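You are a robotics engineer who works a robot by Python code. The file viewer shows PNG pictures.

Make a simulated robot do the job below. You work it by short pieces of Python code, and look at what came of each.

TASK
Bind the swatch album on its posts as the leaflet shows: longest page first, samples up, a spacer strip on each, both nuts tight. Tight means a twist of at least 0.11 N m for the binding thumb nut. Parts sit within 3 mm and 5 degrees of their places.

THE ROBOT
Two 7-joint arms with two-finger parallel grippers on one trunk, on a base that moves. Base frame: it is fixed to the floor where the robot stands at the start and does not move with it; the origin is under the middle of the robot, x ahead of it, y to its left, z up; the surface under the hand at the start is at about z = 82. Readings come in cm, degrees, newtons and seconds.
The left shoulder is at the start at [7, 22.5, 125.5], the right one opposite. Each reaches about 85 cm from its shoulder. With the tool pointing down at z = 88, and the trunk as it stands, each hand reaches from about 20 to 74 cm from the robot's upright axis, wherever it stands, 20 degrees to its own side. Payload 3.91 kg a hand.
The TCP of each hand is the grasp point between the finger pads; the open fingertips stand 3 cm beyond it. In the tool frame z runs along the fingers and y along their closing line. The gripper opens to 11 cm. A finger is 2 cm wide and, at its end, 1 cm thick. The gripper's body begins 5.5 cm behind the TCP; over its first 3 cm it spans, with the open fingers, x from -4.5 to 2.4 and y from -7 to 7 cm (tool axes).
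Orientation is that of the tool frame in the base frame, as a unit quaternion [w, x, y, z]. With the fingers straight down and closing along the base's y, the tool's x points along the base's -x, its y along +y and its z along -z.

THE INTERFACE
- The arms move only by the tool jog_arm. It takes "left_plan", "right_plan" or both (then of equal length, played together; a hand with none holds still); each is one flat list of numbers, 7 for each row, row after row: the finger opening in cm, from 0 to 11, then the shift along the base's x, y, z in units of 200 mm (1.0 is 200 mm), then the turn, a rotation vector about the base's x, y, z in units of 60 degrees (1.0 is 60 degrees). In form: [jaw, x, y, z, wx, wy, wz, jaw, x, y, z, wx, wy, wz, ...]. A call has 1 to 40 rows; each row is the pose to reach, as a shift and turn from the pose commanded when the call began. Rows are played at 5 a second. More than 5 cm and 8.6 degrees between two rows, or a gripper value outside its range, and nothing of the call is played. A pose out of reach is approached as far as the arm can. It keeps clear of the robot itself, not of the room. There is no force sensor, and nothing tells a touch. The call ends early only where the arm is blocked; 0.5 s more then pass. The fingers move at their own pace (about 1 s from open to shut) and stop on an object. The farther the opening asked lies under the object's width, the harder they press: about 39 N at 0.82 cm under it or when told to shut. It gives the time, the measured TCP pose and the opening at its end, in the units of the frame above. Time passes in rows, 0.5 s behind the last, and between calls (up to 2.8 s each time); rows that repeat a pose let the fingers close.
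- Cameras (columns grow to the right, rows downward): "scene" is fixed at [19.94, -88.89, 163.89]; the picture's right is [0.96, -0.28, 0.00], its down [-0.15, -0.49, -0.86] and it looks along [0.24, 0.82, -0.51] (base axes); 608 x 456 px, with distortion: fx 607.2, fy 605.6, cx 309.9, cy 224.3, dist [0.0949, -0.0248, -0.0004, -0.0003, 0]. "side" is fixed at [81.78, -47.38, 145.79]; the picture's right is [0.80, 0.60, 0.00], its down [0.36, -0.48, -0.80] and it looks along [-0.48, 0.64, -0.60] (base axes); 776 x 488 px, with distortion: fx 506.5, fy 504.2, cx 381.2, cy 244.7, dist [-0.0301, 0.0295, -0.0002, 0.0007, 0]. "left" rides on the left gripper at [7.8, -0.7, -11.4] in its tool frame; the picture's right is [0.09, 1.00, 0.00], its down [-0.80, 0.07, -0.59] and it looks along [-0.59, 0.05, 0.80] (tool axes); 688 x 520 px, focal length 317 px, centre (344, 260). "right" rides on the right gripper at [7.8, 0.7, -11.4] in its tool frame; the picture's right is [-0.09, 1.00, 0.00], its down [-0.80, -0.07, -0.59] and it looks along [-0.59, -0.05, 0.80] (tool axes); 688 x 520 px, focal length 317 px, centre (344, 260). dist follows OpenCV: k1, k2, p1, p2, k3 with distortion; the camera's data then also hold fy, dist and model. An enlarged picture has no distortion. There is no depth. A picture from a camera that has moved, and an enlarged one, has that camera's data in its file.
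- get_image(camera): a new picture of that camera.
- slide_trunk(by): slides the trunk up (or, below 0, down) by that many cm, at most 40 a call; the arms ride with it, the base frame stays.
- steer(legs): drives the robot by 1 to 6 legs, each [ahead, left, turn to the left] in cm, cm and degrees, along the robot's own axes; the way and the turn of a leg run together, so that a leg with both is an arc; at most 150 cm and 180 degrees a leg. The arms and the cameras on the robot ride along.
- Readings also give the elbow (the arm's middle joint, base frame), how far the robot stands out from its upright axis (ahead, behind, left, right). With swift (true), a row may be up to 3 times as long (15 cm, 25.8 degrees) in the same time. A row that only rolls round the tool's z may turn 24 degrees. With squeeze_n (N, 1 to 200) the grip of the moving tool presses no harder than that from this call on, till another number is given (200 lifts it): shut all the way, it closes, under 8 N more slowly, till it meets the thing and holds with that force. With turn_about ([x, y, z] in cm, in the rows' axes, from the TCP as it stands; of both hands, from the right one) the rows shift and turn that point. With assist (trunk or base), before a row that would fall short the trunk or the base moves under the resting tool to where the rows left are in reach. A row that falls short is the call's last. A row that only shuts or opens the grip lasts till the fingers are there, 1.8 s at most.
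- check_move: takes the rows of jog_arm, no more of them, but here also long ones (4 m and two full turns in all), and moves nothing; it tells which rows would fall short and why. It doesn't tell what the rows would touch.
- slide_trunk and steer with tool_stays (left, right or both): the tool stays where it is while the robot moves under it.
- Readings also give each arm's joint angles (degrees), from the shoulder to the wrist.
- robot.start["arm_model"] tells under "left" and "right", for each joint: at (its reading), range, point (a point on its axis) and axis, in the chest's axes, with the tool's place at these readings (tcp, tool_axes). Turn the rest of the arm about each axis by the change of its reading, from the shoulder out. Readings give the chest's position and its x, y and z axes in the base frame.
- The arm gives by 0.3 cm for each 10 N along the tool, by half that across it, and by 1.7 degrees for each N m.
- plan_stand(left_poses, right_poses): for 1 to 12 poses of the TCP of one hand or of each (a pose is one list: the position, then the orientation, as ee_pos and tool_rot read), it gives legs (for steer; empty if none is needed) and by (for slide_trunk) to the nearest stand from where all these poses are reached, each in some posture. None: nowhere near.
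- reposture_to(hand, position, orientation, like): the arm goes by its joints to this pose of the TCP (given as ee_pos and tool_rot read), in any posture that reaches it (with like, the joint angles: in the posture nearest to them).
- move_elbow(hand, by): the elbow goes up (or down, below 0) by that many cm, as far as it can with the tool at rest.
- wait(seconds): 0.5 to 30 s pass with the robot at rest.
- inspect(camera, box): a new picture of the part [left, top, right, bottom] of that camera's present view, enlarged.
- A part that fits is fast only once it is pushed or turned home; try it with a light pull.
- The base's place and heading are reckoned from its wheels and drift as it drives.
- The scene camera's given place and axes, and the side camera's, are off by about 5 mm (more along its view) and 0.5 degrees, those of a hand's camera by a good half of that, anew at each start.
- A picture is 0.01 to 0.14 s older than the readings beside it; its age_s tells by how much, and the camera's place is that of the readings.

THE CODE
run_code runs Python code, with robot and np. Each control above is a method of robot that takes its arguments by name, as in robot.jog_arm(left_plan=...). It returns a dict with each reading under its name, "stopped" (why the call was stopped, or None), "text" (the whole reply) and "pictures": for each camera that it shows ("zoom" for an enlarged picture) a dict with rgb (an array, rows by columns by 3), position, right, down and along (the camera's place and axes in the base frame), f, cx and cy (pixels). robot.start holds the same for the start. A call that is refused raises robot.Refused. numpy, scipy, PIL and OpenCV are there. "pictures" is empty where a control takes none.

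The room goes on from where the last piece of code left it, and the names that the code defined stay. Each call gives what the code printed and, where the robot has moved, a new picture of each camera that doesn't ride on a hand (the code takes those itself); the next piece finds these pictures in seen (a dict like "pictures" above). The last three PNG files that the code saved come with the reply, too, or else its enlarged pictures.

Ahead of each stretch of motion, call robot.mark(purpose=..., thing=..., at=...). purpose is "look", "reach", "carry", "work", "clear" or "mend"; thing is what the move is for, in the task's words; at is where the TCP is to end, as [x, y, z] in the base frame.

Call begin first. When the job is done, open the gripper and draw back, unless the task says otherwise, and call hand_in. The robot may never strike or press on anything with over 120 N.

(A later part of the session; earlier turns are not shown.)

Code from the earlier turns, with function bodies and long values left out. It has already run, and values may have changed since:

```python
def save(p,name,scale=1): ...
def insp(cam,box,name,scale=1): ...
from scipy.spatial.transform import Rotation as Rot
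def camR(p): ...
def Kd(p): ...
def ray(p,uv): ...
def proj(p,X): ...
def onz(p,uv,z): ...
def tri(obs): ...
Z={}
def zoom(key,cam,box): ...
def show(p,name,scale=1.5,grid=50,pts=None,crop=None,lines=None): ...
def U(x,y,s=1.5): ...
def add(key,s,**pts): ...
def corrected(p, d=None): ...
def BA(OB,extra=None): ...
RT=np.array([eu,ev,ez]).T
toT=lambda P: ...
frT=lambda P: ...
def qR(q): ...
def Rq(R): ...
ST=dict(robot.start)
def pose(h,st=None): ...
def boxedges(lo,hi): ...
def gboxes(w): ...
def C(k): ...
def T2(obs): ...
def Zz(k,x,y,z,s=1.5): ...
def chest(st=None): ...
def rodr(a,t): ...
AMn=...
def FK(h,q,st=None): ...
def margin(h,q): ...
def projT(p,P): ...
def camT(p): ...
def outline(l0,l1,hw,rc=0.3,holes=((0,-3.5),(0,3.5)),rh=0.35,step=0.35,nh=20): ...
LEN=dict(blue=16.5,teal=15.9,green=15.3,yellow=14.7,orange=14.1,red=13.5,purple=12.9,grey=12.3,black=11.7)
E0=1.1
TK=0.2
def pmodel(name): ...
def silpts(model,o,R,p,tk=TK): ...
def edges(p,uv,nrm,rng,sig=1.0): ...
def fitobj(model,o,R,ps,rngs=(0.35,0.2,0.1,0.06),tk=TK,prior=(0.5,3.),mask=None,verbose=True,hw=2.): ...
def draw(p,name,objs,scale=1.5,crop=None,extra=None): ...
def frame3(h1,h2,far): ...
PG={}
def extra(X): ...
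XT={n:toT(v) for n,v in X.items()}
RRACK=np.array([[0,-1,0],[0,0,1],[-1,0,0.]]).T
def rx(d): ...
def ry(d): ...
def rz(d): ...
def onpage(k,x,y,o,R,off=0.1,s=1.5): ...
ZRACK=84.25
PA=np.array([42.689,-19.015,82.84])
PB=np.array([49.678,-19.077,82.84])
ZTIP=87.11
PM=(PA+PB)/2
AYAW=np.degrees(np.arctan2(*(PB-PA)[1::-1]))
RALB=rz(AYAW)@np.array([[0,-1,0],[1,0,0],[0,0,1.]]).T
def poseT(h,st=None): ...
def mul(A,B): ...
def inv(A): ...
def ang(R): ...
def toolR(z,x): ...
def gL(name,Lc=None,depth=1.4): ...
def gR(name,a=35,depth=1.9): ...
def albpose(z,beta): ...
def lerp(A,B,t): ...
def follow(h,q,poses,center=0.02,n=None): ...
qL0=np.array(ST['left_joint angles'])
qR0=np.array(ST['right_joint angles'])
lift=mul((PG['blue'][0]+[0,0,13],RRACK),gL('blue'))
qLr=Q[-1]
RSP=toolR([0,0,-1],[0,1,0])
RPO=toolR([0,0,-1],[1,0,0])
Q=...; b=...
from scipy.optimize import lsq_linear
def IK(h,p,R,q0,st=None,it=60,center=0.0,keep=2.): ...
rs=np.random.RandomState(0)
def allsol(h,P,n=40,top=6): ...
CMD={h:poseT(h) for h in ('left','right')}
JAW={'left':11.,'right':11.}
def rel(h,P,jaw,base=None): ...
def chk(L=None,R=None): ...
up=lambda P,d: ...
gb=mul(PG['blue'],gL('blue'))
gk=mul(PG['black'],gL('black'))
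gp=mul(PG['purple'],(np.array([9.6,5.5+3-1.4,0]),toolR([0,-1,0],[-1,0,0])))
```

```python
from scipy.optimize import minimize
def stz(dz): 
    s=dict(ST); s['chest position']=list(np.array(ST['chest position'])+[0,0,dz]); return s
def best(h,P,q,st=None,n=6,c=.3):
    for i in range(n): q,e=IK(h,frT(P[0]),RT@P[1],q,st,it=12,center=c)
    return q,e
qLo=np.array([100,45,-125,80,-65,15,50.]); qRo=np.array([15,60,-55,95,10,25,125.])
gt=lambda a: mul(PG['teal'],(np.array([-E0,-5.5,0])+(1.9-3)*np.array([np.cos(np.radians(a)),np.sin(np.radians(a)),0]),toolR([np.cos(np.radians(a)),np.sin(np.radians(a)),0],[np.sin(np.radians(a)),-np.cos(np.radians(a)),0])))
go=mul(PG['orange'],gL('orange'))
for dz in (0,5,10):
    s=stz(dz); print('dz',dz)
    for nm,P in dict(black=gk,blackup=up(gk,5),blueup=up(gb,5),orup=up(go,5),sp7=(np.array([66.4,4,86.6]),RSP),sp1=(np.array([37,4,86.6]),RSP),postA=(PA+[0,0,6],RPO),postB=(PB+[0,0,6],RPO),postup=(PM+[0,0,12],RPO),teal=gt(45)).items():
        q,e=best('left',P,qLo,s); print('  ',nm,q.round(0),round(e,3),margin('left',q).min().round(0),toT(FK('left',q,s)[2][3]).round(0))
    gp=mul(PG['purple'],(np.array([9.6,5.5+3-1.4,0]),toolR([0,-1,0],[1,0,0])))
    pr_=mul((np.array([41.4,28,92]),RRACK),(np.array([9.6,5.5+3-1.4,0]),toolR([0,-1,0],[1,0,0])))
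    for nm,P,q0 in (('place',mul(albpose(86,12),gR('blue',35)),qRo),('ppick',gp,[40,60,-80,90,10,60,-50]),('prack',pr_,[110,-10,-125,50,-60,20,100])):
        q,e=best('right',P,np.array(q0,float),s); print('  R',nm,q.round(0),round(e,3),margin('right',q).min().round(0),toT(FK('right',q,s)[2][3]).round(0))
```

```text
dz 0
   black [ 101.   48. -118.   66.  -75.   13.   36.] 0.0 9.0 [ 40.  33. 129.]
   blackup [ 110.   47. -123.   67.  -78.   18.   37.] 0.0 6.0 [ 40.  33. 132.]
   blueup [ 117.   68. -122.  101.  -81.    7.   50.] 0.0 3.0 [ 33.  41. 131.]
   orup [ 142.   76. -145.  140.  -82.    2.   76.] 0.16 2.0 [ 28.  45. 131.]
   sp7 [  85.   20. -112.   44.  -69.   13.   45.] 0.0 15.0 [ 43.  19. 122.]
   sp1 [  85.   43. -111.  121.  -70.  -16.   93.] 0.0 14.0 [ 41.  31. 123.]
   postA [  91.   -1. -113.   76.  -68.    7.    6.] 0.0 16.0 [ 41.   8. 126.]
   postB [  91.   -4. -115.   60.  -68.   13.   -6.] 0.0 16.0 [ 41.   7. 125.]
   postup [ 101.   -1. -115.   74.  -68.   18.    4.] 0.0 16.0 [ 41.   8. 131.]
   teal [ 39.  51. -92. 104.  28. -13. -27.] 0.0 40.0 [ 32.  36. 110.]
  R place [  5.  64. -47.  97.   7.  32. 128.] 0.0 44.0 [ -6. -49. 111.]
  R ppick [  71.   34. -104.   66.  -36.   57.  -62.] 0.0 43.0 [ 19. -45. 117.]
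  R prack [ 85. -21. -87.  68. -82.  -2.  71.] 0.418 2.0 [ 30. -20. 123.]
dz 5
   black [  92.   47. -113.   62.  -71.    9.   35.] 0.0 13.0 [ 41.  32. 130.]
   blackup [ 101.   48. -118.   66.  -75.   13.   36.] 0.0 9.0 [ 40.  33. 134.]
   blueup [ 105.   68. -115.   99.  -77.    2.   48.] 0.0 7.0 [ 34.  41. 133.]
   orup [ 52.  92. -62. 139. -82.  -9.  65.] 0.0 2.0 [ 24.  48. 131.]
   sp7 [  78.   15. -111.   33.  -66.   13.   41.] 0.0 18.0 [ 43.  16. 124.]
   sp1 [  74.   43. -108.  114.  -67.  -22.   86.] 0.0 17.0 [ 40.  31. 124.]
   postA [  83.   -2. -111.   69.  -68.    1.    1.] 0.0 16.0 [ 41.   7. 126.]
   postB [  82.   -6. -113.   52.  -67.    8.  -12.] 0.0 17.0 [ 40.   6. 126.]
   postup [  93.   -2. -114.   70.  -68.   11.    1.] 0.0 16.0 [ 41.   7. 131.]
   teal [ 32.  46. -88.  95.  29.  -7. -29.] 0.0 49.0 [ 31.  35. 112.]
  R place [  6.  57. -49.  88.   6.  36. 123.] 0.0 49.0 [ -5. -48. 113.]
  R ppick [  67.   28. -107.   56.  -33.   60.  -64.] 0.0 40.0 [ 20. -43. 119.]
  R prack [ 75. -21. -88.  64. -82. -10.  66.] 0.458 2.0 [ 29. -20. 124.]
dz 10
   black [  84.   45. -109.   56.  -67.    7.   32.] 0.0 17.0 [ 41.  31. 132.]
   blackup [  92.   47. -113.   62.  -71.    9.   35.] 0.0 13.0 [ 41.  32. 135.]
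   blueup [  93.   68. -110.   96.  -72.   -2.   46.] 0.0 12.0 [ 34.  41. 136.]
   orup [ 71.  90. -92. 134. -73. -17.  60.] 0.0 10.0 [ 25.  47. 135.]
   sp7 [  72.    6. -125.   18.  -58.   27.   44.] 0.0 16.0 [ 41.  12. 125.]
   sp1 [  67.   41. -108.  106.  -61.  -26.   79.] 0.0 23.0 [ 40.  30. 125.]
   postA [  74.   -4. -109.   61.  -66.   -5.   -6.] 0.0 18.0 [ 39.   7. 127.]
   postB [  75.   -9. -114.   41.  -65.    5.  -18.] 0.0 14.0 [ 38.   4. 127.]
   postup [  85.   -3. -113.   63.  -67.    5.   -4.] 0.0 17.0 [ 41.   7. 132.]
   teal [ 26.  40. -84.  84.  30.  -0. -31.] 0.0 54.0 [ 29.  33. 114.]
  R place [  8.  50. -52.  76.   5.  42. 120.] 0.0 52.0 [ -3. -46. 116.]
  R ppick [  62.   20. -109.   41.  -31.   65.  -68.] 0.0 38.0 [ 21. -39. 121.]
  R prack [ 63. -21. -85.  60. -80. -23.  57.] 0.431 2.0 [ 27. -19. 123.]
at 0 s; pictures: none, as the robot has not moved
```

```python
def gL(name=None,b=25,tip=(1.3,3.7)):
    b=np.radians(b); z=np.array([np.sin(b),-np.cos(b),0]); x=np.array([-np.cos(b),-np.sin(b),0])
    return np.array([tip[0],tip[1],0])-3*z,toolR(z,x)
def gR(name,a=25,back=1.5,T=-4.3):
    a=np.radians(a); z=np.array([-np.sin(a),np.cos(a),0]); x=np.array([-np.cos(a),-np.sin(a),0])
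    return np.array([LEN[name]-E0-back,T,0])-3*z,toolR(z,x)
s8=stz(8)
gb=mul(PG['blue'],gL()); gk=mul(PG['black'],gL()); go=mul(PG['orange'],gL())
for nm,P in dict(black=gk,blackup=up(gk,5),blue=gb,blueup=up(gb,5),orange=go,orup=up(go,5)).items():
    q,e=best('left',P,qLo,s8); print('  ',nm,q.round(0),round(e,3),margin('left',q).min().round(0),toT(FK('left',q,s8)[2][3]).round(0))
qLr=best('left',up(gb,4),qLo,s8)[0]; Psp=(np.array([50,4,92]),RSP); qLs=best('left',Psp,qLo,s8)[0]
Ppl=mul(albpose(90,12),gR('yellow')); qRp=best('right',Ppl,qRo,s8)[0]
def Hpose(x): 
    R=Rot.from_rotvec(np.radians(x[3:])).as_matrix()@RRACK; return x[:3]-R@np.array([6.3,0,0]),R
def mv(A,B): return np.hypot(np.linalg.norm(A[0]-B[0])/5,ang(A[1]@B[1].T)/8.6)
def hc(x,verb=False):
    H=Hpose(x); L=mul(H,gL()); Rr=mul(H,gR('yellow'))
    ql,el=IK('left',frT(L[0]),RT@L[1],(qLr+qLs)/2,s8,it=15,center=.2); qr,er=IK('right',frT(Rr[0]),RT@Rr[1],qRp,s8,it=15,center=.2)
    cs=np.array([[l,t,0] for l in (-1.1,15.4) for t in (-5.5,5.5)])@H[1].T+H[0]
    wr=Rr[0]-19*Rr[1][:,2]; cam=Rr[0]-12.5*Rr[1][:,2]+9*Rr[1][:,0]
    pen=np.maximum(0,25-margin('left',ql)).sum()*.3+np.maximum(0,25-margin('right',qr)).sum()*.3+100*(el+er)
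    pen+=2*max(0,97-cs[:,2].min())+2*max(0,97-wr[2])+2*max(0,94-cam[2])+2*max(0,33-cs[:,0].min())
    c=mv(up(gb,4),L)+.7*mv(L,Psp)+1.4*mv(Rr,Ppl)+.01*(np.abs(ql-qLr).sum()+np.abs(qr-qRp).sum())
    if verb: print(x.round(1),'c',round(c,1),round(pen,1),'\n L',ql.round(0),L[0].round(0),L[1][:,2].round(2),'ang',round(ang(L[1]@gb[1].T)),'\n R',qr.round(0),Rr[0].round(0),'ang',round(ang(Rr[1]@Ppl[1].T)),'N',H[1][:,2].round(2))
    return c+pen
for x0 in ([45,-5,106,-35,0,0],[45,-5,106,-25,35,10]):
    r=minimize(hc,np.array(x0,float),method='Nelder-Mead',options=dict(maxfev=500,initial_simplex=np.array(x0)+np.vstack([np.zeros(6),np.diag([5,5,4,12,12,12])]))); hc(r.x,True)
```

```text
black [  81.   57. -107.   51.  -58.   33.   20.] 0.0 26.0 [ 38.  37. 130.]
   blackup [  89.   60. -109.   57.  -63.   33.   21.] 0.0 21.0 [ 37.  38. 133.]
   blue [  79.   81. -104.   84.  -53.   23.   23.] 0.0 31.0 [ 28.  45. 132.]
   blueup [  88.   85. -105.   88.  -61.   23.   24.] 0.0 23.0 [ 27.  46. 133.]
   orange [  83.  111. -116.  120.  -48.    8.   22.] 0.0 24.0 [ 14.  49. 134.]
   orup [  85.  116. -107.  125.  -58.   11.   25.] 0.0 19.0 [ 11.  49. 134.]
[ 39.9  -8.9 103.3 -28.   53.9   4.3] c 27.2 0.0 
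 L [ 56.  57. -75.  90. -59.  54.  72.] [ 43.  -1. 104.] [-0.57 -0.77 -0.29] ang 63 
 R [ 19.  54. -71.  99.  21.  48. 102.] [ 37. -18. 102.] ang 41 N [-0.59  0.15  0.79]
[ 41.5 -12.  103.6 -27.5  53.3   4.5] c 27.1 0.0 
 L [ 58.  51. -75.  86. -59.  52.  74.] [ 45.  -4. 105.] [-0.57 -0.77 -0.3 ] ang 62 
 R [ 21.  54. -70.  95.  23.  52. 107.] [ 38. -21. 103.] ang 42 N [-0.6   0.14  0.79]
at 0 s; pictures: none, as the robot has not moved
```

```python
print('foam',T2([('s1',226,200,1.5),('d1',745,135,1.5)]),T2([('SC',121,184,1),('SD',440,128,1)]),T2([('SC',155,222,1),('SD',418,169,1)]))
print('sample box',T2([('w2',298,150,2),('SD',561,155,1)]),T2([('w2',477,92,2),('SD',671,172,1)]))
I3=np.eye(3)
def AB(lo,hi): lo=np.array(lo,float);hi=np.array(hi,float); return ((lo+hi)/2,I3,(hi-lo)/2)
def pbox(n,P=None):
    o,R=P or PG[n]; return (o+R[:,0]*(LEN[n]/2-E0),R,np.array([LEN[n]/2,5.5,.11]))
OBS=dict(table=AB((30.2,-120,78),(95,120,81.95)),tray=AB((34.9,-11.5,81),(69.7,32.4,82.8)),rails=AB((35.5,-2,82),(68.5,10,83.85)),rack=AB((35.7,12.7,82),(68.7,32,84.25)),
 jig=AB((38,-37.7,81),(54.3,-15.4,82.85)),toy=AB((37,-62,81),(50,-47,98)),crank=AB((41,-62,90),(49,-52,104)),foam=AB((33,39,81),(56,64,86)),sample=AB((64,40,81),(92,68,95)),
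 postA=AB(PA-[.3,.3,0],[PA[0]+.3,PA[1]+.3,ZTIP]),postB=AB(PB-[.3,.3,0],[PB[0]+.3,PB[1]+.3,ZTIP]),
 nut1=AB((41,-8.3,82),(43.5,-5.8,84)),nut2=AB((47.9,-8.4,82),(50.5,-5.8,84)),leaflet=(np.array([79.3,-11.7,95.2]),ry(28.7),np.array([.4,21.2,15.2])),chest=AB((-12,-17,105),(14,19,150)))
for n in LEN: OBS[n]=pbox(n)
def surf(lo,hi,s):
    ax=[np.linspace(a,b,max(2,int((b-a)/s)+2)) for a,b in zip(lo,hi)]; G=np.stack(np.meshgrid(*ax,indexing='ij'),-1).reshape(-1,3)
    return G[((G==np.array(lo))|(G==np.array(hi))).any(1)]
BODY=np.vstack([surf((-2.4,-5.8,-10),(2.4,5.8,-5.6),.7),surf((-4.5,-2,-10),(-2.3,2,-6.2),.8),surf((-3.3,-3.3,-16),(3.3,3.3,-10),1.),surf((7,-2.1,-14.3),(10.3,2.1,-11),1.),surf((-3.8,-3.8,-22.5),(3.8,3.8,-16),1.5)])
F0=np.vstack([surf((-1,0,0),(1,.9,3),.3),surf((-1,0,-5.6),(1,1.5,0),.5)])
def fingers(w): return np.vstack([F0+[0,w/2,0],(F0+[0,w/2,0])*[1,-1,1]])
def sd(P,B):
    d=np.abs((P-B[0])@B[1])-B[2]; return (np.linalg.norm(np.maximum(d,0),axis=1)+np.minimum(d.max(1),0)).min()
HELD={'left':None,'right':None}   # (name, pose of the thing in the tool frame)
def heldpts(n): return surf((-E0,-5.5,-.1),(LEN[n]-E0,5.5,.1),.4) if n in LEN else (surf((-1.05,-5.5,-.1),(1.05,5.5,.1),.4) if n.startswith('S') else surf((-1.2,-1.2,-1.1),(1.2,1.2,0),.4))
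def clear(h,rows,skip=(),thr=1.0,held='auto'):
    out={}; hd=HELD[h] if held=='auto' else held
    dense=[]
    for i,(P,j) in enumerate(rows):
        if i: dense.append((i-.5,lerp(rows[i-1][0],P,.5),j))
        dense.append((i,P,j))
    for i,P,j in dense:
        parts={'body':BODY@P[1].T+P[0],'fing':fingers(j)@P[1].T+P[0]}
        if hd: Q=mul(P,hd[1]); parts['held']=heldpts(hd[0])@Q[1].T+Q[0]
        for on,B in OBS.items():
            if on in skip or (hd and on==hd[0]) or sd(P[0][None],B)>28: continue
            for pn,pts in parts.items():
                d=sd(pts,B)
                if d<thr and d<out.get((pn,on),(9,))[0]: out[(pn,on)]=(round(float(d),2),i)
    return out
def path(h,wps,smooth=.4,start=None,jaw0=None,delay=0.):
    """wps: (pose, jaw, cm/s[, deg/s]); a waypoint ('wait',jaw,seconds) holds. Returns rows (pose,jaw) at 5 Hz."""
    A=start or CMD[h]; j=JAW[h] if jaw0 is None else jaw0; dt=.02; A0=A; S=[(A,j)]*(1+int(delay/dt))
    for w in wps:
        if isinstance(w[0],str): S+=[(A,w[1])]*int(round(w[2]/dt)); j=w[1]; continue
        B,jb,v=w[:3]; om=w[3] if len(w)>3 else 40.
        T=max(np.linalg.norm(B[0]-A[0])/v,ang(B[1]@A[1].T)/om,dt); m=int(np.ceil(T/dt)); rv=Rot.from_matrix(B[1]@A[1].T).as_rotvec()
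        Rs=Rot.from_rotvec(np.outer(np.arange(1,m+1)/m,rv)).as_matrix()@A[1]
        S+=[((A[0]+(B[0]-A[0])*(k+1)/m,Rs[k]),jb) for k in range(m)]; A=B;j=jb
    k=max(1,int(smooth/dt)); P=np.array([s[0][0] for s in S]); Q=Rot.from_matrix(np.array([s[0][1] for s in S])).as_quat(); J=[s[1] for s in S]
    for i in range(1,len(Q)):
        if Q[i]@Q[i-1]<0: Q[i]*=-1
    D=np.c_[P,Q]; D=np.vstack([np.repeat(D[:1],k-1,0),D,np.repeat(D[-1:],k-1,0)]); D=np.stack([np.convolve(D[:,c],np.ones(k)/k,'valid') for c in range(7)],1)
    n=max(1,int(np.ceil((len(D)-1)/10))); idx=np.round(np.arange(1,n+1)*(len(D)-1)/n).astype(int)
    return [((D[i,:3],Rot.from_quat(D[i,3:]).as_matrix()),J[int(np.clip(i-k//2,0,len(J)-1))]) for i in idx]
def simq(h,rows,q=None,st=None,center=.03):
    q=np.array(ST[h+'_joint angles'] if q is None else q,float);Q=[];bad=0
    for P,j in rows:
        q,e=IK(h,frT(P[0]),RT@P[1],q,st,it=12,center=center);Q.append(q);bad=max(bad,e)
    Q=np.array(Q); print(' sim',h,len(rows),'rows; end',Q[-1].round(0),'min margin',margin(h,Q).min(0).round(0),'err',round(bad,3)); return Q
def flip(G): return G[0],G[1]@rz(180)
ggrey=gL(b=22,tip=(5.6,4.4)); Pg=mul(PG['grey'],ggrey)
q,e=best('left',Pg,np.array([100,30,-125,90,-60,0,-20.]),s8); print('grey',q.round(0),e,clear('left',[(Pg,1.2)]))
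Pg5=mul((np.array([52.2,27.4,90]),RRACK),ggrey); q,e=best('left',Pg5,qLo,s8); print('grey slot',q.round(0),e,clear('left',[(Pg5,1.2)],skip=['grey']))
for b in (50,65,80):
  for nm,f in (('n',lambda g:g),('f',flip)):
    G=f(gL(b=b,tip=(1.0,4.0))); P1=mul(PG['purple'],G); P2=mul((np.array([45,27.7,88.6]),RRACK),G)
    q1,e1=best('left',P1,np.array([30,30,-90,90,30,-50,(-90 if nm=='f' else 90)],float),s8); q2,e2=best('left',P2,np.array([50,80,-80,90,-20,60,(0 if nm=='n' else 160)],float),s8)
    print(b,nm,q1.round(0),round(e1,3),clear('left',[(P1,1.5)],skip=['purple']),'|',q2.round(0),round(e2,3),clear('left',[(P2,1.5)]))
```

```text
foam (array([54.426, 48.74 , 79.256]), array([0.29, 0.29])) (array([34.51 , 65.592, 84.846]), array([0.3, 0.3])) (array([34.703, 41.461, 84.04 ]), array([0.5, 0.5]))
sample box (array([67.792, 39.682, 93.052]), array([0.64, 0.64])) (array([90.432, 39.107, 93.734]), array([0.02, 0.02]))
grey [  86.   63. -111.   95.  -68.   22.  -42.] 2.64856434600456e-09 {('fing', 'grey'): (0.49, 0)}
grey slot [  84.   82. -105.   99.  -57.   14.   35.] 2.078170739460583e-09 {}
50 n [  37.  -21. -100.   43.  -14. -113.   77.] 0.147 {} | [ 29.  95. -75.  94. -23.  48.  28.] 0.0 {('fing', 'yellow'): (0.98, 0)}
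50 f [  37.  -21. -100.   43.  -14. -113. -103.] 0.147 {} | [-23.  61.  17.  79. -82.  27. 170.] 0.074 {('fing', 'yellow'): (0.98, 0)}
65 n [  39.  -21. -115.   46.  -10. -113.   77.] 0.078 {} | [ 28.  89. -83.  83.  -3.  66.  36.] 0.0 {('fing', 'yellow'): (0.98, 0)}
65 f [  39.  -21. -115.   46.  -10. -113. -103.] 0.078 {} | [-15.  67.  -3.  69. -76.  50. 167.] 0.0 {('fing', 'yellow'): (0.98, 0)}
80 n [  42.  -19. -126.   52.  -19. -113.   88.] 0.043 {} | [ -1.  77. -53.  69.   7.  82.  42.] 0.0 {('body', 'foam'): (-1.11, 0), ('fing', 'yellow'): (0.99, 0)}
80 f [  42.  -19. -126.   52.  -19. -113.  -92.] 0.043 {} | [ 24.  68. -63.  51. -75.  85. 153.] 0.0 {('fing', 'yellow'): (0.99, 0)}
at 0 s; pictures: none, as the robot has not moved
```

```python
OBS['foam']=AB((33,40,81),(56,66,85.2))
GL=gL(b=40,tip=(1.2,3.6))
GRP=(np.array([9.9,5.5+3-1.4,0]),toolR([0,-1,0],[1,0,0]))
def gT(a=45,d=2.3):
    a=np.radians(a); z=np.array([np.cos(a),np.sin(a),0]); return np.array([-E0,-5.5,0])+(d-3)*z,toolR(z,[np.sin(a),-np.cos(a),0])
def opt_hand(GLh,GRh,Lfrom,Lto,Rfrom,Rto,ql0,qr0,R0,x0,zmin=97):
    def Hp(x):
        R=Rot.from_rotvec(np.radians(x[3:])).as_matrix()@R0; return x[:3]-R@np.array([6.3,0,0]),R
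    def hc(x,verb=False):
        H=Hp(x); L=mul(H,GLh); Rr=mul(H,GRh)
        ql,el=IK('left',frT(L[0]),RT@L[1],ql0,s8,it=15,center=.2); qr,er=IK('right',frT(Rr[0]),RT@Rr[1],qr0,s8,it=15,center=.2)
        cs=np.array([[l,t,0] for l in (-1.1,15.4) for t in (-5.5,5.5)])@H[1].T+H[0]
        pen=np.maximum(0,28-margin('left',ql)).sum()*.3+np.maximum(0,28-margin('right',qr)).sum()*.3+100*(el+er)+2*max(0,zmin-cs[:,2].min())+2*max(0,33-cs[:,0].min())
        for G in (L,Rr): pen+=2*max(0,zmin-(G[0]-19*G[1][:,2])[2])+2*max(0,zmin-2-(G[0]-12.5*G[1][:,2]+9*G[1][:,0])[2])
        c=mv(Lfrom,L)+mv(L,Lto)+mv(Rfrom,Rr)+mv(Rr,Rto)+.01*(np.abs(ql-ql0).sum()+np.abs(qr-qr0).sum())
        if verb: print(x.round(1),'c',round(c,1),round(pen,1),'\n L',ql.round(0),L[0].round(0),L[1][:,2].round(2),'ang',round(ang(L[1]@Lfrom[1].T)),round(ang(L[1]@Lto[1].T)),'\n R',qr.round(0),Rr[0].round(0),Rr[1][:,2].round(2),'ang',round(ang(Rr[1]@Rfrom[1].T)),round(ang(Rr[1]@Rto[1].T)),'N',H[1][:,2].round(2))
        return c+pen
    r=minimize(hc,np.array(x0,float),method='Nelder-Mead',options=dict(maxfev=450,initial_simplex=np.array(x0)+np.vstack([np.zeros(6),np.diag([5,5,4,12,12,12])]))); hc(r.x,True); return Hp(r.x)
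gb=mul(PG['blue'],GL)
for n in ('blue','black','orange'):
    q,e=best('left',up(mul(PG[n],GL),3),np.array([50,85,-85,90,-40,35,25.]),s8); print(n,q.round(0),e<1e-3,clear('left',[(mul(PG[n],GL),1.4)],skip=[n]))
H0=opt_hand(GL,gR('yellow'),up(gb,4),Psp,Ppl,Ppl,np.array([60,60,-85,90,-50,35,55.]),qRp,RRACK,[42,-11,104,-25,45,4])
Ppp=mul(PG['purple'],GRP); qpp,e=best('right',Ppp,np.array([65,25,-107,50,-33,60,-64.]),s8); print('ppick',qpp.round(0),e,clear('right',[(Ppp,1.4)],skip=['purple']))
Pr3=mul((np.array([45,27.7,92]),RRACK),GL)
HP=opt_hand(GL,GRP,Pr3,Pr3,Ppp,Ppl,np.array([50,70,-85,100,-20,20,10.]),np.array([60,30,-100,80,-20,20,-20.]),RRACK,[42,-10,104,25,-25,10],zmin=94)
```

```text
blue [ 56.  83. -80.  77. -54.  40.  16.] True {}
black [  78.   57. -104.   43.  -59.   51.   12.] True {}
orange [ 29. 112. -82. 116. -17.  34.  28.] True {}
[ 40.2 -12.5 103.3 -21.1  61.3   3.6] c 32.6 0.0 
 L [ 42.  52. -61.  88. -56.  52.  81.] [ 44.  -4. 104.] [-0.5  -0.85 -0.16] ang 67 86 
 R [ 14.  58. -70. 101.  29.  45. 113.] [ 36. -21. 102.] [0.67 0.69 0.27] ang 33 33 N [-0.48  0.13  0.87]
ppick [  63.   22. -105.   44.  -38.   63.  -72.] 1.3792711369749557e-08 {}
[ 46.2 -10.7 103.1  40.  -23.   10.6] c 50.5 6.3 
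 L [ 118.   11. -112.  116.  -77.   -3.  122.] [ 42.  -9. 111.] [ 0.42  0.02 -0.91] ang 47 47 
 R [ 64.  47. -72. 103. -53.   8.  21.] [ 45. -18. 106.] [ 0.3   0.66 -0.69] ang 73 139 N [-0.91 -0.03 -0.42]
at 0 s; pictures: none, as the robot has not moved
```

```python
def back(P,d): return P[0]-d*P[1][:,2],P[1]
def Hat(c,R): return np.array(c,float)-R@np.array([6.3,0,0]),R
for c,R in (([46,-8,102],ry(-30)@rx(15)@RRACK),([48,-8,101],ry(-45)@rx(15)@RRACK),([48,-6,101],rz(10)@ry(-35)@rx(10)@RRACK)):
    H=Hat(c,R); ql,el=best('left',mul(H,GL),np.array([50,70,-85,100,-20,20,10.]),s8); qr,er=best('right',mul(H,GRP),np.array([60,30,-100,80,-20,20,0.]),s8)
    print(ql.round(0),el<1e-3,qr.round(0),er<1e-3,toT(FK('left',ql,s8)[2][[3,5]]).round(0).tolist(),toT(FK('right',qr,s8)[2][[3,5]]).round(0).tolist())
pre=back(Pg,7.5); qpre,e=best('left',pre,np.array([90,63,-115,95,-68,22,-42.]),s8); print(qpre.round(0),e,pre[0])
for t in np.linspace(0,1,9):
    p,R,pts,_=FK('left',qL0+(qpre-qL0)*t,s8); print(toT(p).round(0),toT(R[:,2]).round(2),toT(pts[3]).round(0))
```

```text
[ 84.  57. -93. 139. -62. -38.  82.] True [ 86.  36. -94. 118. -57. -24.  53.] True [[38.0, 37.0, 132.0], [34.0, 5.0, 123.0]] [[19.0, -47.0, 132.0], [34.0, -18.0, 123.0]]
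[  78.   60. -106.  140.  -28.  -62.   49.] True [  82.   41. -103.  123.  -32.  -41.   34.] True [[36.0, 38.0, 130.0], [31.0, 5.0, 118.0]] [[17.0, -48.0, 130.0], [31.0, -18.0, 118.0]]
[ 72.  64. -91. 141. -48. -53.  71.] True [ 87.  32. -98. 114. -51. -26.  42.] True [[35.0, 40.0, 129.0], [32.0, 7.0, 120.0]] [[21.0, -45.0, 132.0], [35.0, -16.0, 122.0]]
[ 100.   64. -117.   94.  -75.   30.  -44.] 4.871930431006785e-09 [ 48.897  17.215 101.82 ]
[ 44.  25. 117.] [ 0. -0. -1.] [ 22.  41. 153.]
[ 45.  28. 116.] [ 0.01 -0.15 -0.99] [ 19.  44. 149.]
[ 45.  28. 113.] [-0.01 -0.29 -0.96] [ 19.  47. 144.]
[ 45.  27. 110.] [-0.05 -0.42 -0.91] [ 20.  48. 140.]
[ 46.  24. 107.] [-0.12 -0.5  -0.86] [ 22.  48. 136.]
[ 46.  21. 104.] [-0.2  -0.53 -0.82] [ 25.  47. 133.]
[ 46.  18. 103.] [-0.29 -0.5  -0.82] [ 29.  45. 132.]
[ 47.  17. 102.] [-0.35 -0.4  -0.84] [ 33.  43. 133.]
[ 49.  17. 102.] [-0.36 -0.26 -0.9 ] [ 36.  40. 135.]
at 0 s; pictures: none, as the robot has not moved
```

```python
def upd(r):
    for k,v in r.items():
        if k not in('pictures','text'): ST[k]=v
    return r
def mark(purpose,thing,P): robot.mark(purpose=purpose,thing=thing,at=[round(float(x),1) for x in frT(P[0] if isinstance(P,tuple) else P)])
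def err(h):
    M=poseT(h); return M[0]-CMD[h][0],np.degrees(Rot.from_matrix(M[1]@CMD[h][1].T).as_rotvec())
def rep(hs=('left','right')):
    for h in hs:
        e=err(h); print(h,'at',poseT(h)[0].round(2),'err',e[0].round(2),e[1].round(2),'w',ST[h+'_width'],'q',np.round(ST[h+'_joint angles']))
    print('t',ST['time'],'chest',ST['chest position'],'stopped',ST['stopped'])
mark('reach','grey page',pre)
r=upd(robot.slide_trunk(by=8)); print(r['text'])
for h in CMD: CMD[h]=up(CMD[h],8)
rep()
r=upd(robot.reposture_to(hand='left',position=[float(x) for x in frT(pre[0])],orientation=Rq(RT@pre[1]),like=[float(x) for x in qpre])); print(r['text'])
CMD['left']=pre; rep()
```

```text
time: 1.6
left_ee_pos: [35.23, 37.35, 116.34]
left_tool_rot: [-0.001, -0.002, 1.0, -0.002]
left_width: 10.97
left_joint angles: [2.3, 130.5, -4.4, 128.2, -61.2, 30.0, 133.7]
left_elbow: [8.02, 45.31, 152.76]
right_ee_pos: [30.7, 2.72, 124.7]
right_tool_rot: [-0.001, 0.0, 1.0, -0.002]
right_width: 11.03
right_joint angles: [154.1, 10.3, -110.8, 120.4, -46.1, 49.6, -151.6]
right_elbow: [20.63, -25.91, 160.09]
trunk travel left (down, up): [-83.0, 11.0]
robot x, y, heading: [0.22, 0.02, -0.1]
stands out: [40.5, 26.5, 53.7, 33.1]
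chest position: [0.4, 0.27, 133.53]
chest axes: [[1.0, 0.0, -0.0029], [0.0, 1.0, -0.0018], [0.0029, 0.0018, 1.0]]
left at [ 44.96  24.79 116.34] err [-0.03  0.13 -0.21] [-0.07  0.14  0.11] w 10.97 q [  2. 130.  -4. 128. -61.  30. 134.]
right at [ 30.06  -6.8  124.7 ] err [ 0.09  0.08 -0.22] [-0.07  0.14 -0.  ] w 11.03 q [ 154.   10. -111.  120.  -46.   50. -152.]
t 1.6 chest [0.4, 0.27, 133.53] stopped None
time: 6.1
left_ee_pos: [41.33, 31.27, 101.92]
left_tool_rot: [0.163, 0.962, 0.146, -0.162]
left_width: 10.97
left_joint angles: [98.3, 64.9, -114.4, 94.8, -76.1, 28.3, -44.2]
left_elbow: [21.46, 48.81, 134.91]
right_ee_pos: [30.71, 2.66, 124.8]
right_tool_rot: [-0.001, 0.0, 1.0, -0.002]
right_width: 11.03
right_joint angles: [154.0, 10.4, -110.6, 120.5, -46.2, 49.5, -151.4]
right_elbow: [20.54, -26.02, 160.24]
trunk travel left (down, up): [-83.0, 11.0]
robot x, y, heading: [0.22, 0.02, -0.1]
stands out: [54.1, 26.5, 56.3, 33.1]
chest position: [0.52, 0.24, 133.52]
chest axes: [[1.0, 0.0, -0.0034], [0.0, 1.0, -0.0017], [0.0034, 0.0017, 1.0]]
left at [ 48.91  17.14 101.92] err [ 0.01 -0.08  0.1 ] [-0.24 -0.04  0.04] w 10.97 q [  98.   65. -114.   95.  -76.   28.  -44.]
right at [ 30.05  -6.86 124.8 ] err [ 0.08  0.02 -0.12] [-0.07  0.14 -0.  ] w 11.03 q [ 154.   10. -111.  120.  -46.   50. -151.]
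t 6.1 chest [0.52, 0.24, 133.52] stopped None
at 6 s; pictures: scene, side
```

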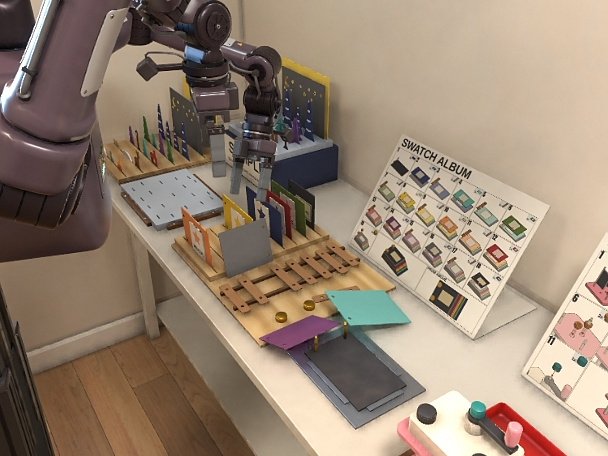

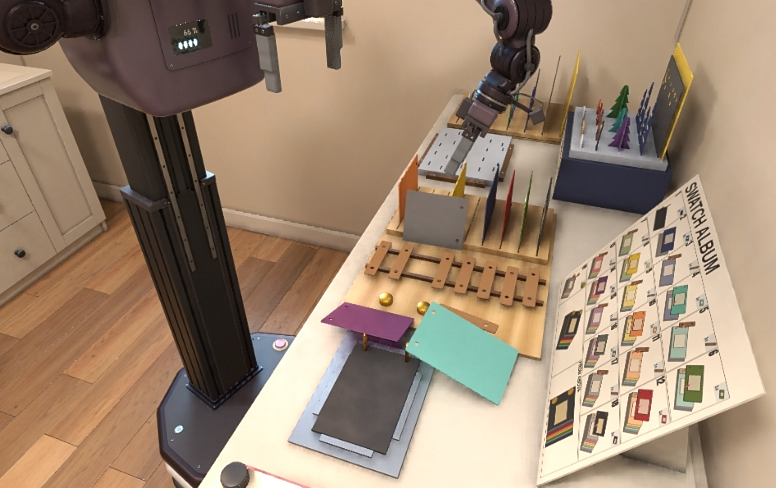

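```python
def snap(key,cam):
    p=robot.get_image(camera=cam)['pictures'][cam]; p['cam']=cam; Z[key]=p; return p
BASEP={'scene':Z['SC'],'side':Z['SD']}
def zat(key,cam,P,size,pad=1.0):
    """enlarged picture centred on table point(s) P, covering at least size cm"""
    b=corrected(BASEP[cam] if cam in BASEP else snap('_'+cam,cam)); P=np.atleast_2d(P); uv=projT(b,P); H,W=b['rgb'].shape[:2]
    s=b['f']/((frT(P.mean(0))-b['position'])@b['along']); lo=uv.min(0)-pad*s;hi=uv.max(0)+pad*s; c=(lo+hi)/2
    w=max(hi[0]-lo[0],(hi[1]-lo[1])*W/H,size*s,W/6.); w=min(w,W); h=w*H/W
    x0=np.clip(c[0]-w/2,0,W-w);y0=np.clip(c[1]-h/2,0,H-h)
    zoom(key,cam,[int(round(x0)),int(round(y0)),int(round(x0+w)),int(round(y0+h))]); return C(key)
def gover(p,name,h,scale=1.5,objs=(),extra=None):
    P=poseT(h); w=ST[h+'_width']; L=[projT(p,e@P[1].T+P[0]) for lo,hi in gboxes(w)[4:] for e in boxedges(lo,hi)]
    q=dict(p); q['rgb']=draw(p,None,objs,1,extra=extra) if (objs or extra is not None) else p['rgb']; show(q,name,scale,lines=L)
snap('La','left'); draw(C('La'),'a.png',[(pmodel(n),*PG[n]) for n in ('grey','yellow','blue','orange','purple','teal')],scale=1.7,extra=np.array([XT[k] for k in XT if k[0] in 'SL']))
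P=poseT('left'); gover(zat('x','side',P[0],16),'b.png','left'); gover(zat('y','scene',P[0],16),'c.png','left')
```

```text
at 6 s; pictures: a.png, b.png, c.png
```

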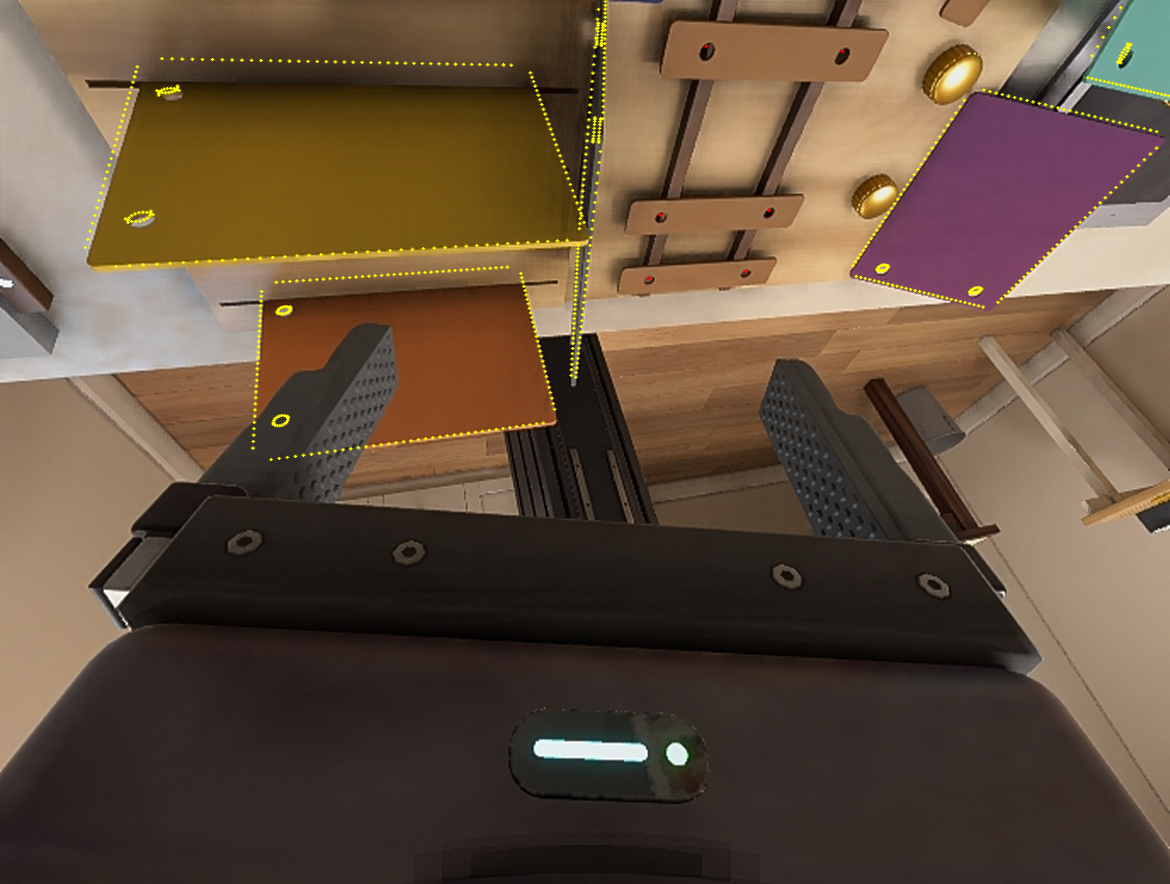

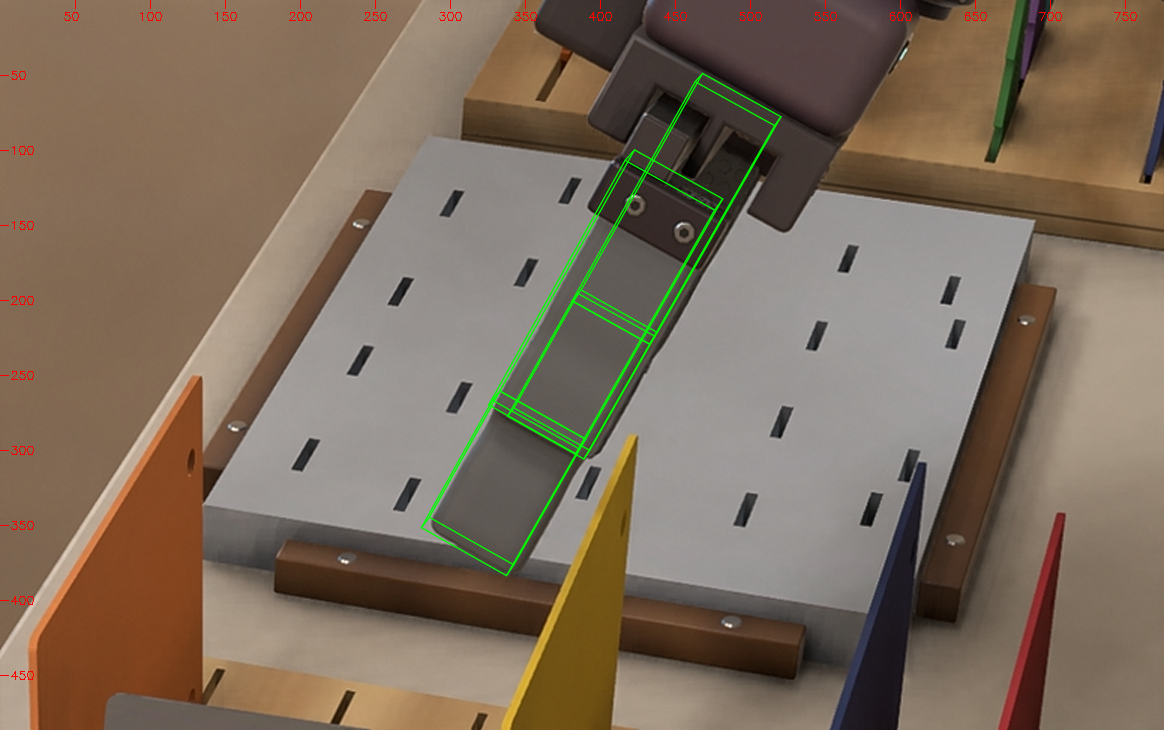

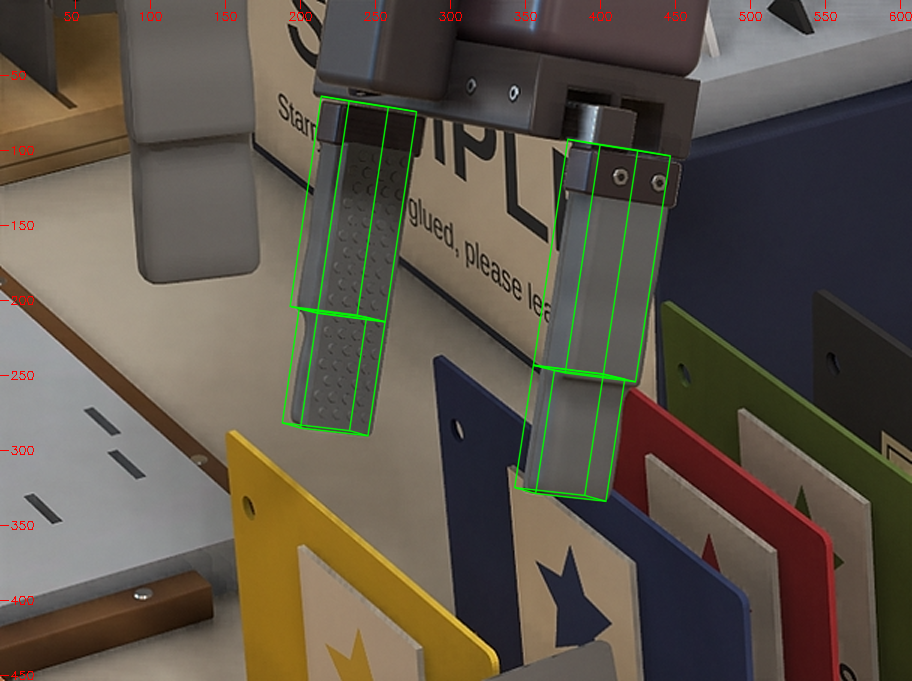

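```python
def hold(h,jaw,n=1,P=None): return [(P or CMD[h],jaw)]*n
def go(L=None,R=None,dry=False,check=True,**kw):
    plans={h:list(r) for h,r in (('left',L),('right',R)) if r}
    n=max(len(r) for r in plans.values())
    for h in plans: plans[h]+=[plans[h][-1]]*(n-len(plans[h]))
    for h,r in plans.items():
        prev=CMD[h]
        for P,j in r:
            d=np.linalg.norm(P[0]-prev[0]);a=ang(P[1]@prev[1].T); roll=np.degrees(np.arccos(np.clip(P[1][:,2]@prev[1][:,2],-1,1)))<.05
            assert d<4.98 and a<(23.9 if roll else 8.58),(h,d,a); prev=P
    assert n<=40,n
    args={h+'_plan':[x for P,j in r for x in rel(h,P,j)] for h,r in plans.items()}
    if check:
        t=robot.check_move(**args)['text']
        if not t.startswith('every row'): print('CHECK:',t); assert dry,'not in reach'
    if dry: print('dry ok',n,'rows'); return
    r=upd(robot.jog_arm(**args,**kw))
    for h in plans: CMD[h],JAW[h]=plans[h][-1]
    if r['stopped']:
        print('STOPPED',r['stopped'],r['text'])
        for h in plans: CMD[h]=poseT(h)
    rep(list(plans)); return r
OFF={'left':np.array([.1,0,0]),'right':np.zeros(3)}   # true place minus reading
def cm(h,P): return P[0]-OFF[h],P[1]
Pg=mul(PG['grey'],ggrey)
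rows=path('left',[(cm('left',back(Pg,3)),1.6,5),(cm('left',Pg),1.6,5)]); print(len(rows),clear('left',rows))
mark('reach','grey page',Pg)
r=go(L=rows+hold('left',0,1,rows[-1][0]))
P=poseT('left'); ps=[zat('x','side',P[0]-[0,0,5],22),zat('y','scene',P[0]-[0,0,5],22)]
G=fitobj(pmodel('grey'),*PG['grey'],ps); gover(ps[0],'b.png','left',objs=[(pmodel('grey'),*G)]); gover(ps[1],'c.png','left',objs=[(pmodel('grey'),*G)])
I=mul(inv(P),G); print(I, inv(ggrey))
```

```text
10 {('fing', 'grey'): (0.69, 9)}
left at [46.17 15.3  95.07] err [ 0.09  0.03 -0.04] [0.04 0.15 0.08] w 0.1 q [  88.   63. -115.   96.  -66.   23.  -40.]
t 9.2 chest [0.52, 0.23, 133.52] stopped None
  fit d [ 0.012 -0.059  0.03   0.171  0.03  -0.065] inl [(106, 148), (116, 141)]
(array([6.851, 0.117, 4.922]), array([[-0.927, -0.376,  0.002],
       [-0.003,  0.002, -1.   ],
       [ 0.376, -0.927, -0.003]])) (array([6.84 , 0.   , 4.982]), array([[-0.927, -0.375,  0.   ],
       [ 0.   , -0.   , -1.   ],
       [ 0.375, -0.927,  0.   ]]))
at 9 s; pictures: scene, side, b.png, c.png
```

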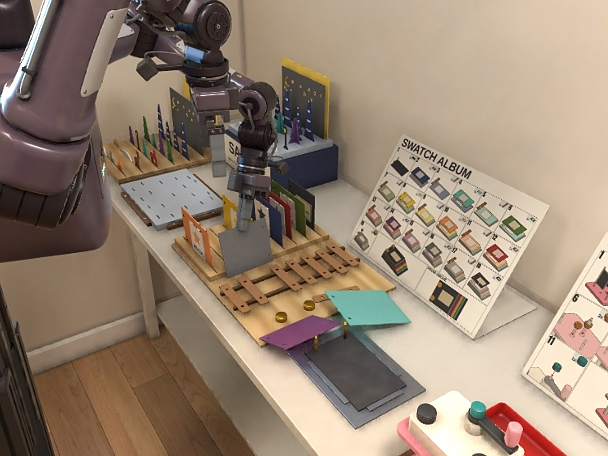

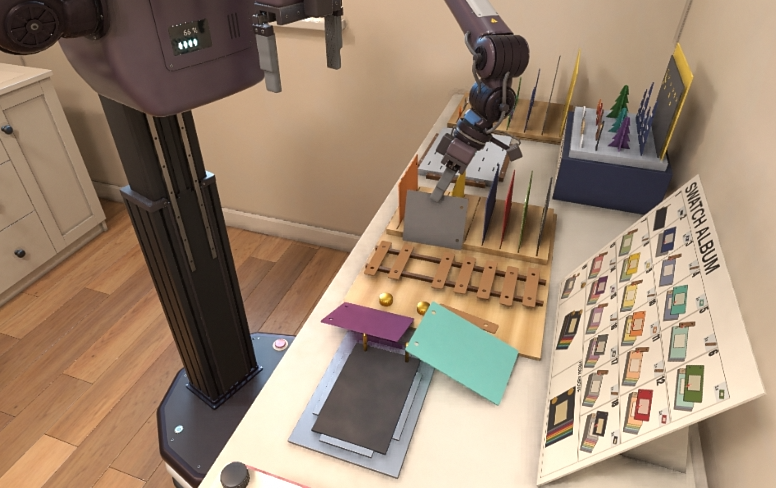

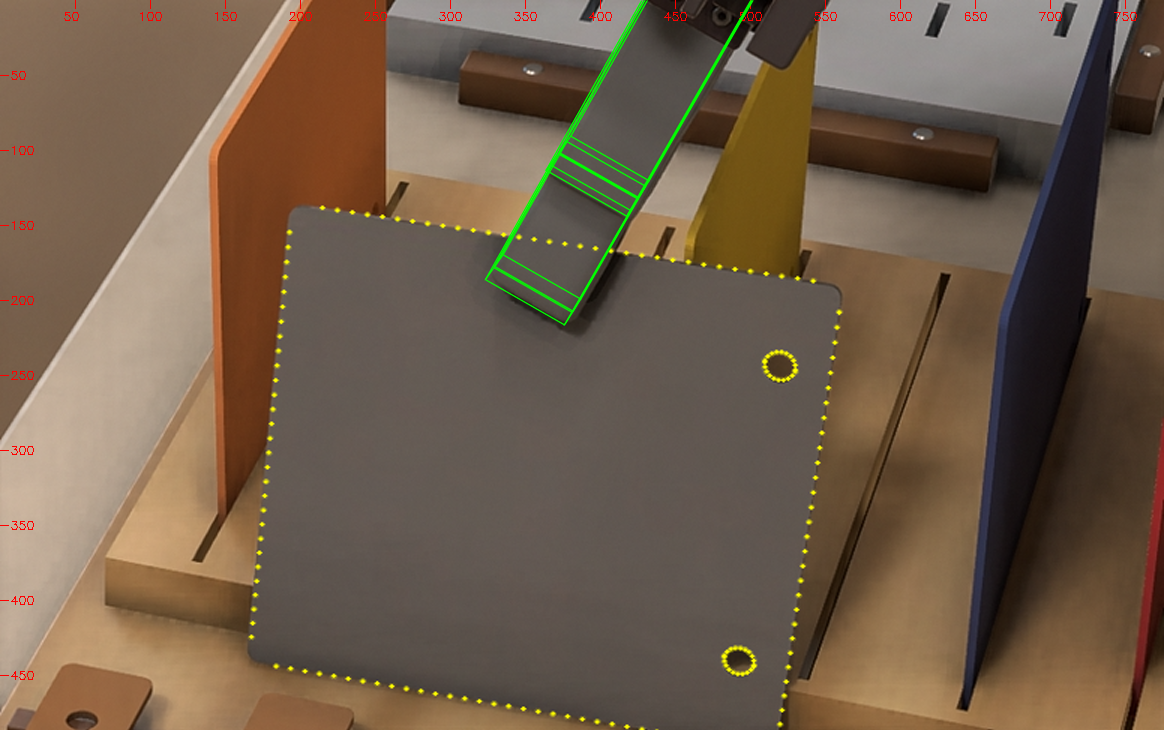

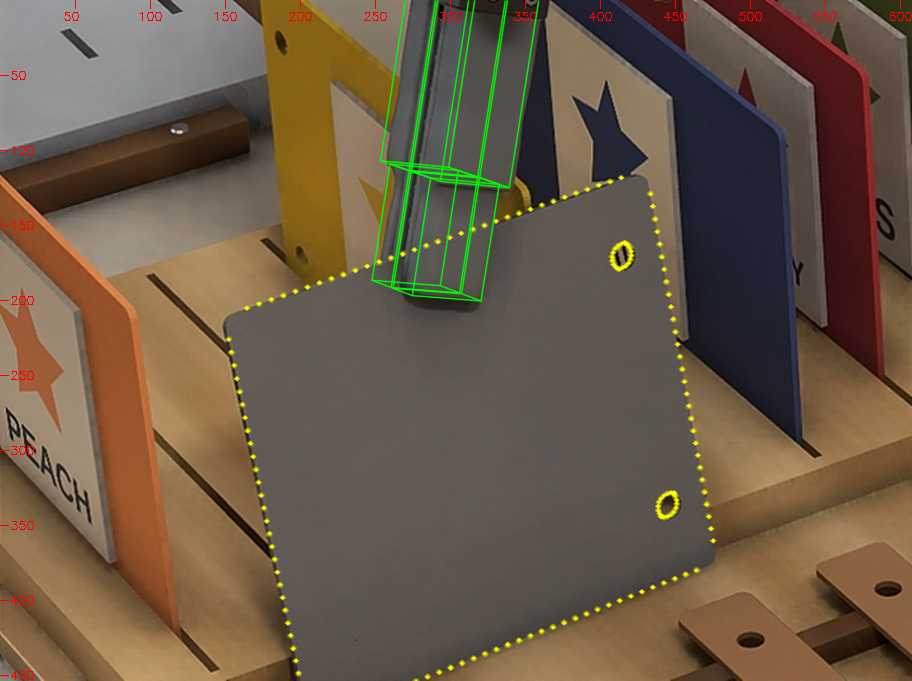

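```python
HELD['left']=('grey',I)
def tool(h,Pobj,I=None): return mul(Pobj,inv(I or HELD[h][1]))
def slotpose(u,v,z,tilt,yaw=0,lean=0):
    R=rz(yaw)@ry(lean)@rx(-tilt)@RRACK; return np.array([u,v,z])-R@np.array([-.8,-5.5,0]),R
G1=(G[0]+[0,-1.2,3.0],G[1]); G2=Hat([48.5,6.5,92.5],rz(45)@RRACK@np.eye(3)); G2=Hat([48.5,7,92.3],rz(-50)@RRACK); G3=Hat([52.1,8,92.0],rz(-6)@rx(-5)@RRACK); G4=slotpose(52.2,20,85.6,6); G5=slotpose(52.2,28.3,84.7,6)
rows=path('left',[(tool('left',G1),0,7),(tool('left',G2),0,14),(tool('left',G3),0,14),(tool('left',G4),0,12),(tool('left',G5),0,10)],smooth=.6)
print(clear('left',rows,thr=1.5)); simq('left',rows); go(L=rows,dry=True)
```

```text
{('held', 'table'): (1.17, 0), ('held', 'tray'): (0.32, 0), ('held', 'rails'): (1.03, 1.5), ('held', 'rack'): (0.3, 0), ('fing', 'yellow'): (1.47, 0), ('held', 'yellow'): (0.24, 0), ('held', 'blue'): (1.48, 10.5)}
 sim left 23 rows; end [  78.   86. -100.   97.  -54.   21.   31.] min margin [ 80.  61.  32.  41.  14.  92. 128.] err 0.0
dry ok 23 rows
at 9 s; pictures: scene, side
```

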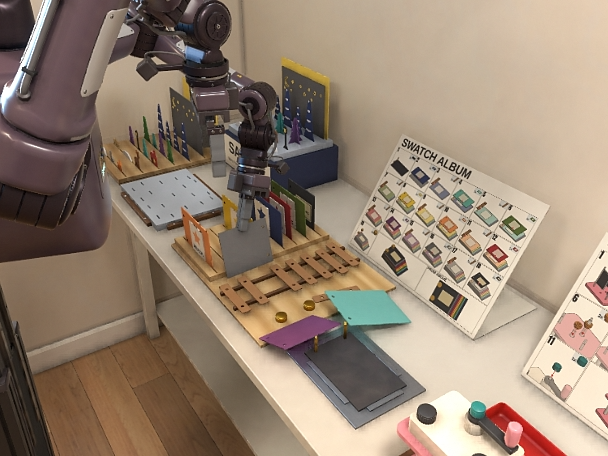

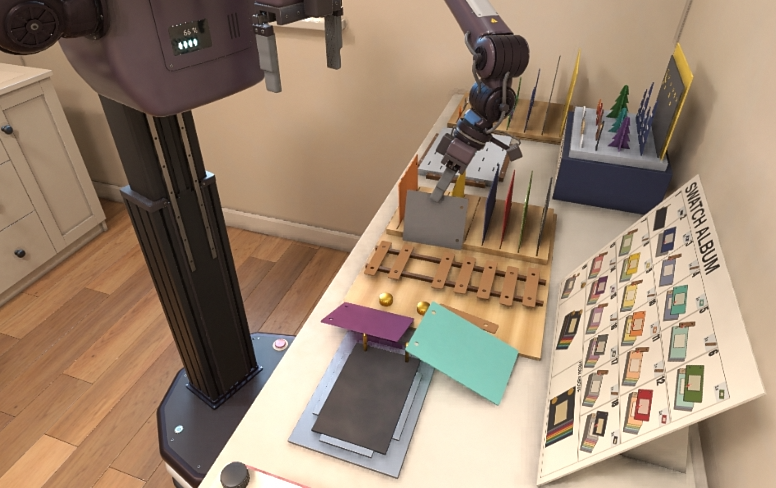

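```python
mark('carry','grey page',rows[-1][0]); go(L=rows)
def notslot(Pm,Pw,p): return Pw[:,2]>ZRACK+.05
def visible(skip=(),hands=True):
    def m(Pm,Pw,p):
        c=camT(p); ok=np.ones(len(Pw),bool); Bs=[B for n,B in OBS.items() if n not in skip and n not in('chest','rails')]
        if hands:
            for h in ('left','right'):
                P=poseT(h)
                for k,(lo,hi) in enumerate(gboxes(ST[h+'_width'])):
                    if k==3 and p['cam']==h: continue
                    lo=np.array(lo);hi=np.array(hi); Bs.append((P[0]+P[1]@((lo+hi)/2),P[1],(hi-lo)/2+.12))
        for o,R,hf in Bs:
            a=(Pw-o)@R; d=(c-Pw)@R; d[np.abs(d)<1e-9]=1e-9; t1=(-hf-a)/d;t2=(hf-a)/d
            ok&=~(np.maximum(np.minimum(t1,t2).max(1),0.0005)<np.minimum(np.maximum(t1,t2).min(1),1))
        return ok
    return m
def corners(n,P): return np.array([[l,t,0] for l in (-E0,LEN[n]-E0) for t in (-5.5,5.5)])@P[1].T+P[0] if n in LEN else np.array([[l,t,0] for l in (-1,1) for t in (-5.5,5.5)])@P[1].T+P[0]
def meas(h,cams=('side','scene'),pad=1.,rngs=(.3,.2,.1,.06),guess=None,tk=TK,prior=(.5,2.)):
    n,I=HELD[h]; P=guess or mul(poseT(h),I); ps=[zat('m'+c,c,corners(n,P),8,pad) for c in cams]
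    G=fitobj(pmodel(n),*P,ps,mask=visible([n]),rngs=rngs,tk=tk,prior=prior); return G,ps
G,ps=meas('left'); print(G,corners('grey',G))
cpt=np.array([52.2,28.3,84.5]); pz=zat('z','left',cpt,8); p2=zat('z2','side',[[52.2,13,84.25],[52.2,31,84.25]],10)
sl=np.array([[52.2+s*.125,v,ZRACK] for s in(-1,1) for v in np.arange(13.25,31.6,.61)])
draw(pz,'a.png',[(pmodel('grey'),*G)],extra=sl); draw(p2,'b.png',[(pmodel('grey'),*G)],extra=sl); draw(ps[1],'c.png',[(pmodel('grey'),*G)])
```

```text
left at [51.97 24.23 97.87] err [-0.12 -0.12  0.05] [-0.18 -0.   -0.09] w 0.08 q [ 78.  86. -99.  98. -54.  20.  32.]
t 14.2 chest [0.41, 0.19, 133.81] stopped None
  fit d [ 0.057 -0.143  0.127  0.01  -0.135  0.075] inl [(75, 91), (71, 87)]
(array([52.148, 27.795, 90.417]), array([[-0.001, -0.002, -1.   ],
       [-0.994,  0.107,  0.   ],
       [ 0.107,  0.994, -0.002]])) [[52.162 28.297 84.831]
 [52.136 29.48  95.767]
 [52.156 16.069 86.153]
 [52.129 17.251 97.089]]
at 14 s; pictures: scene, side, a.png, b.png, c.png
```

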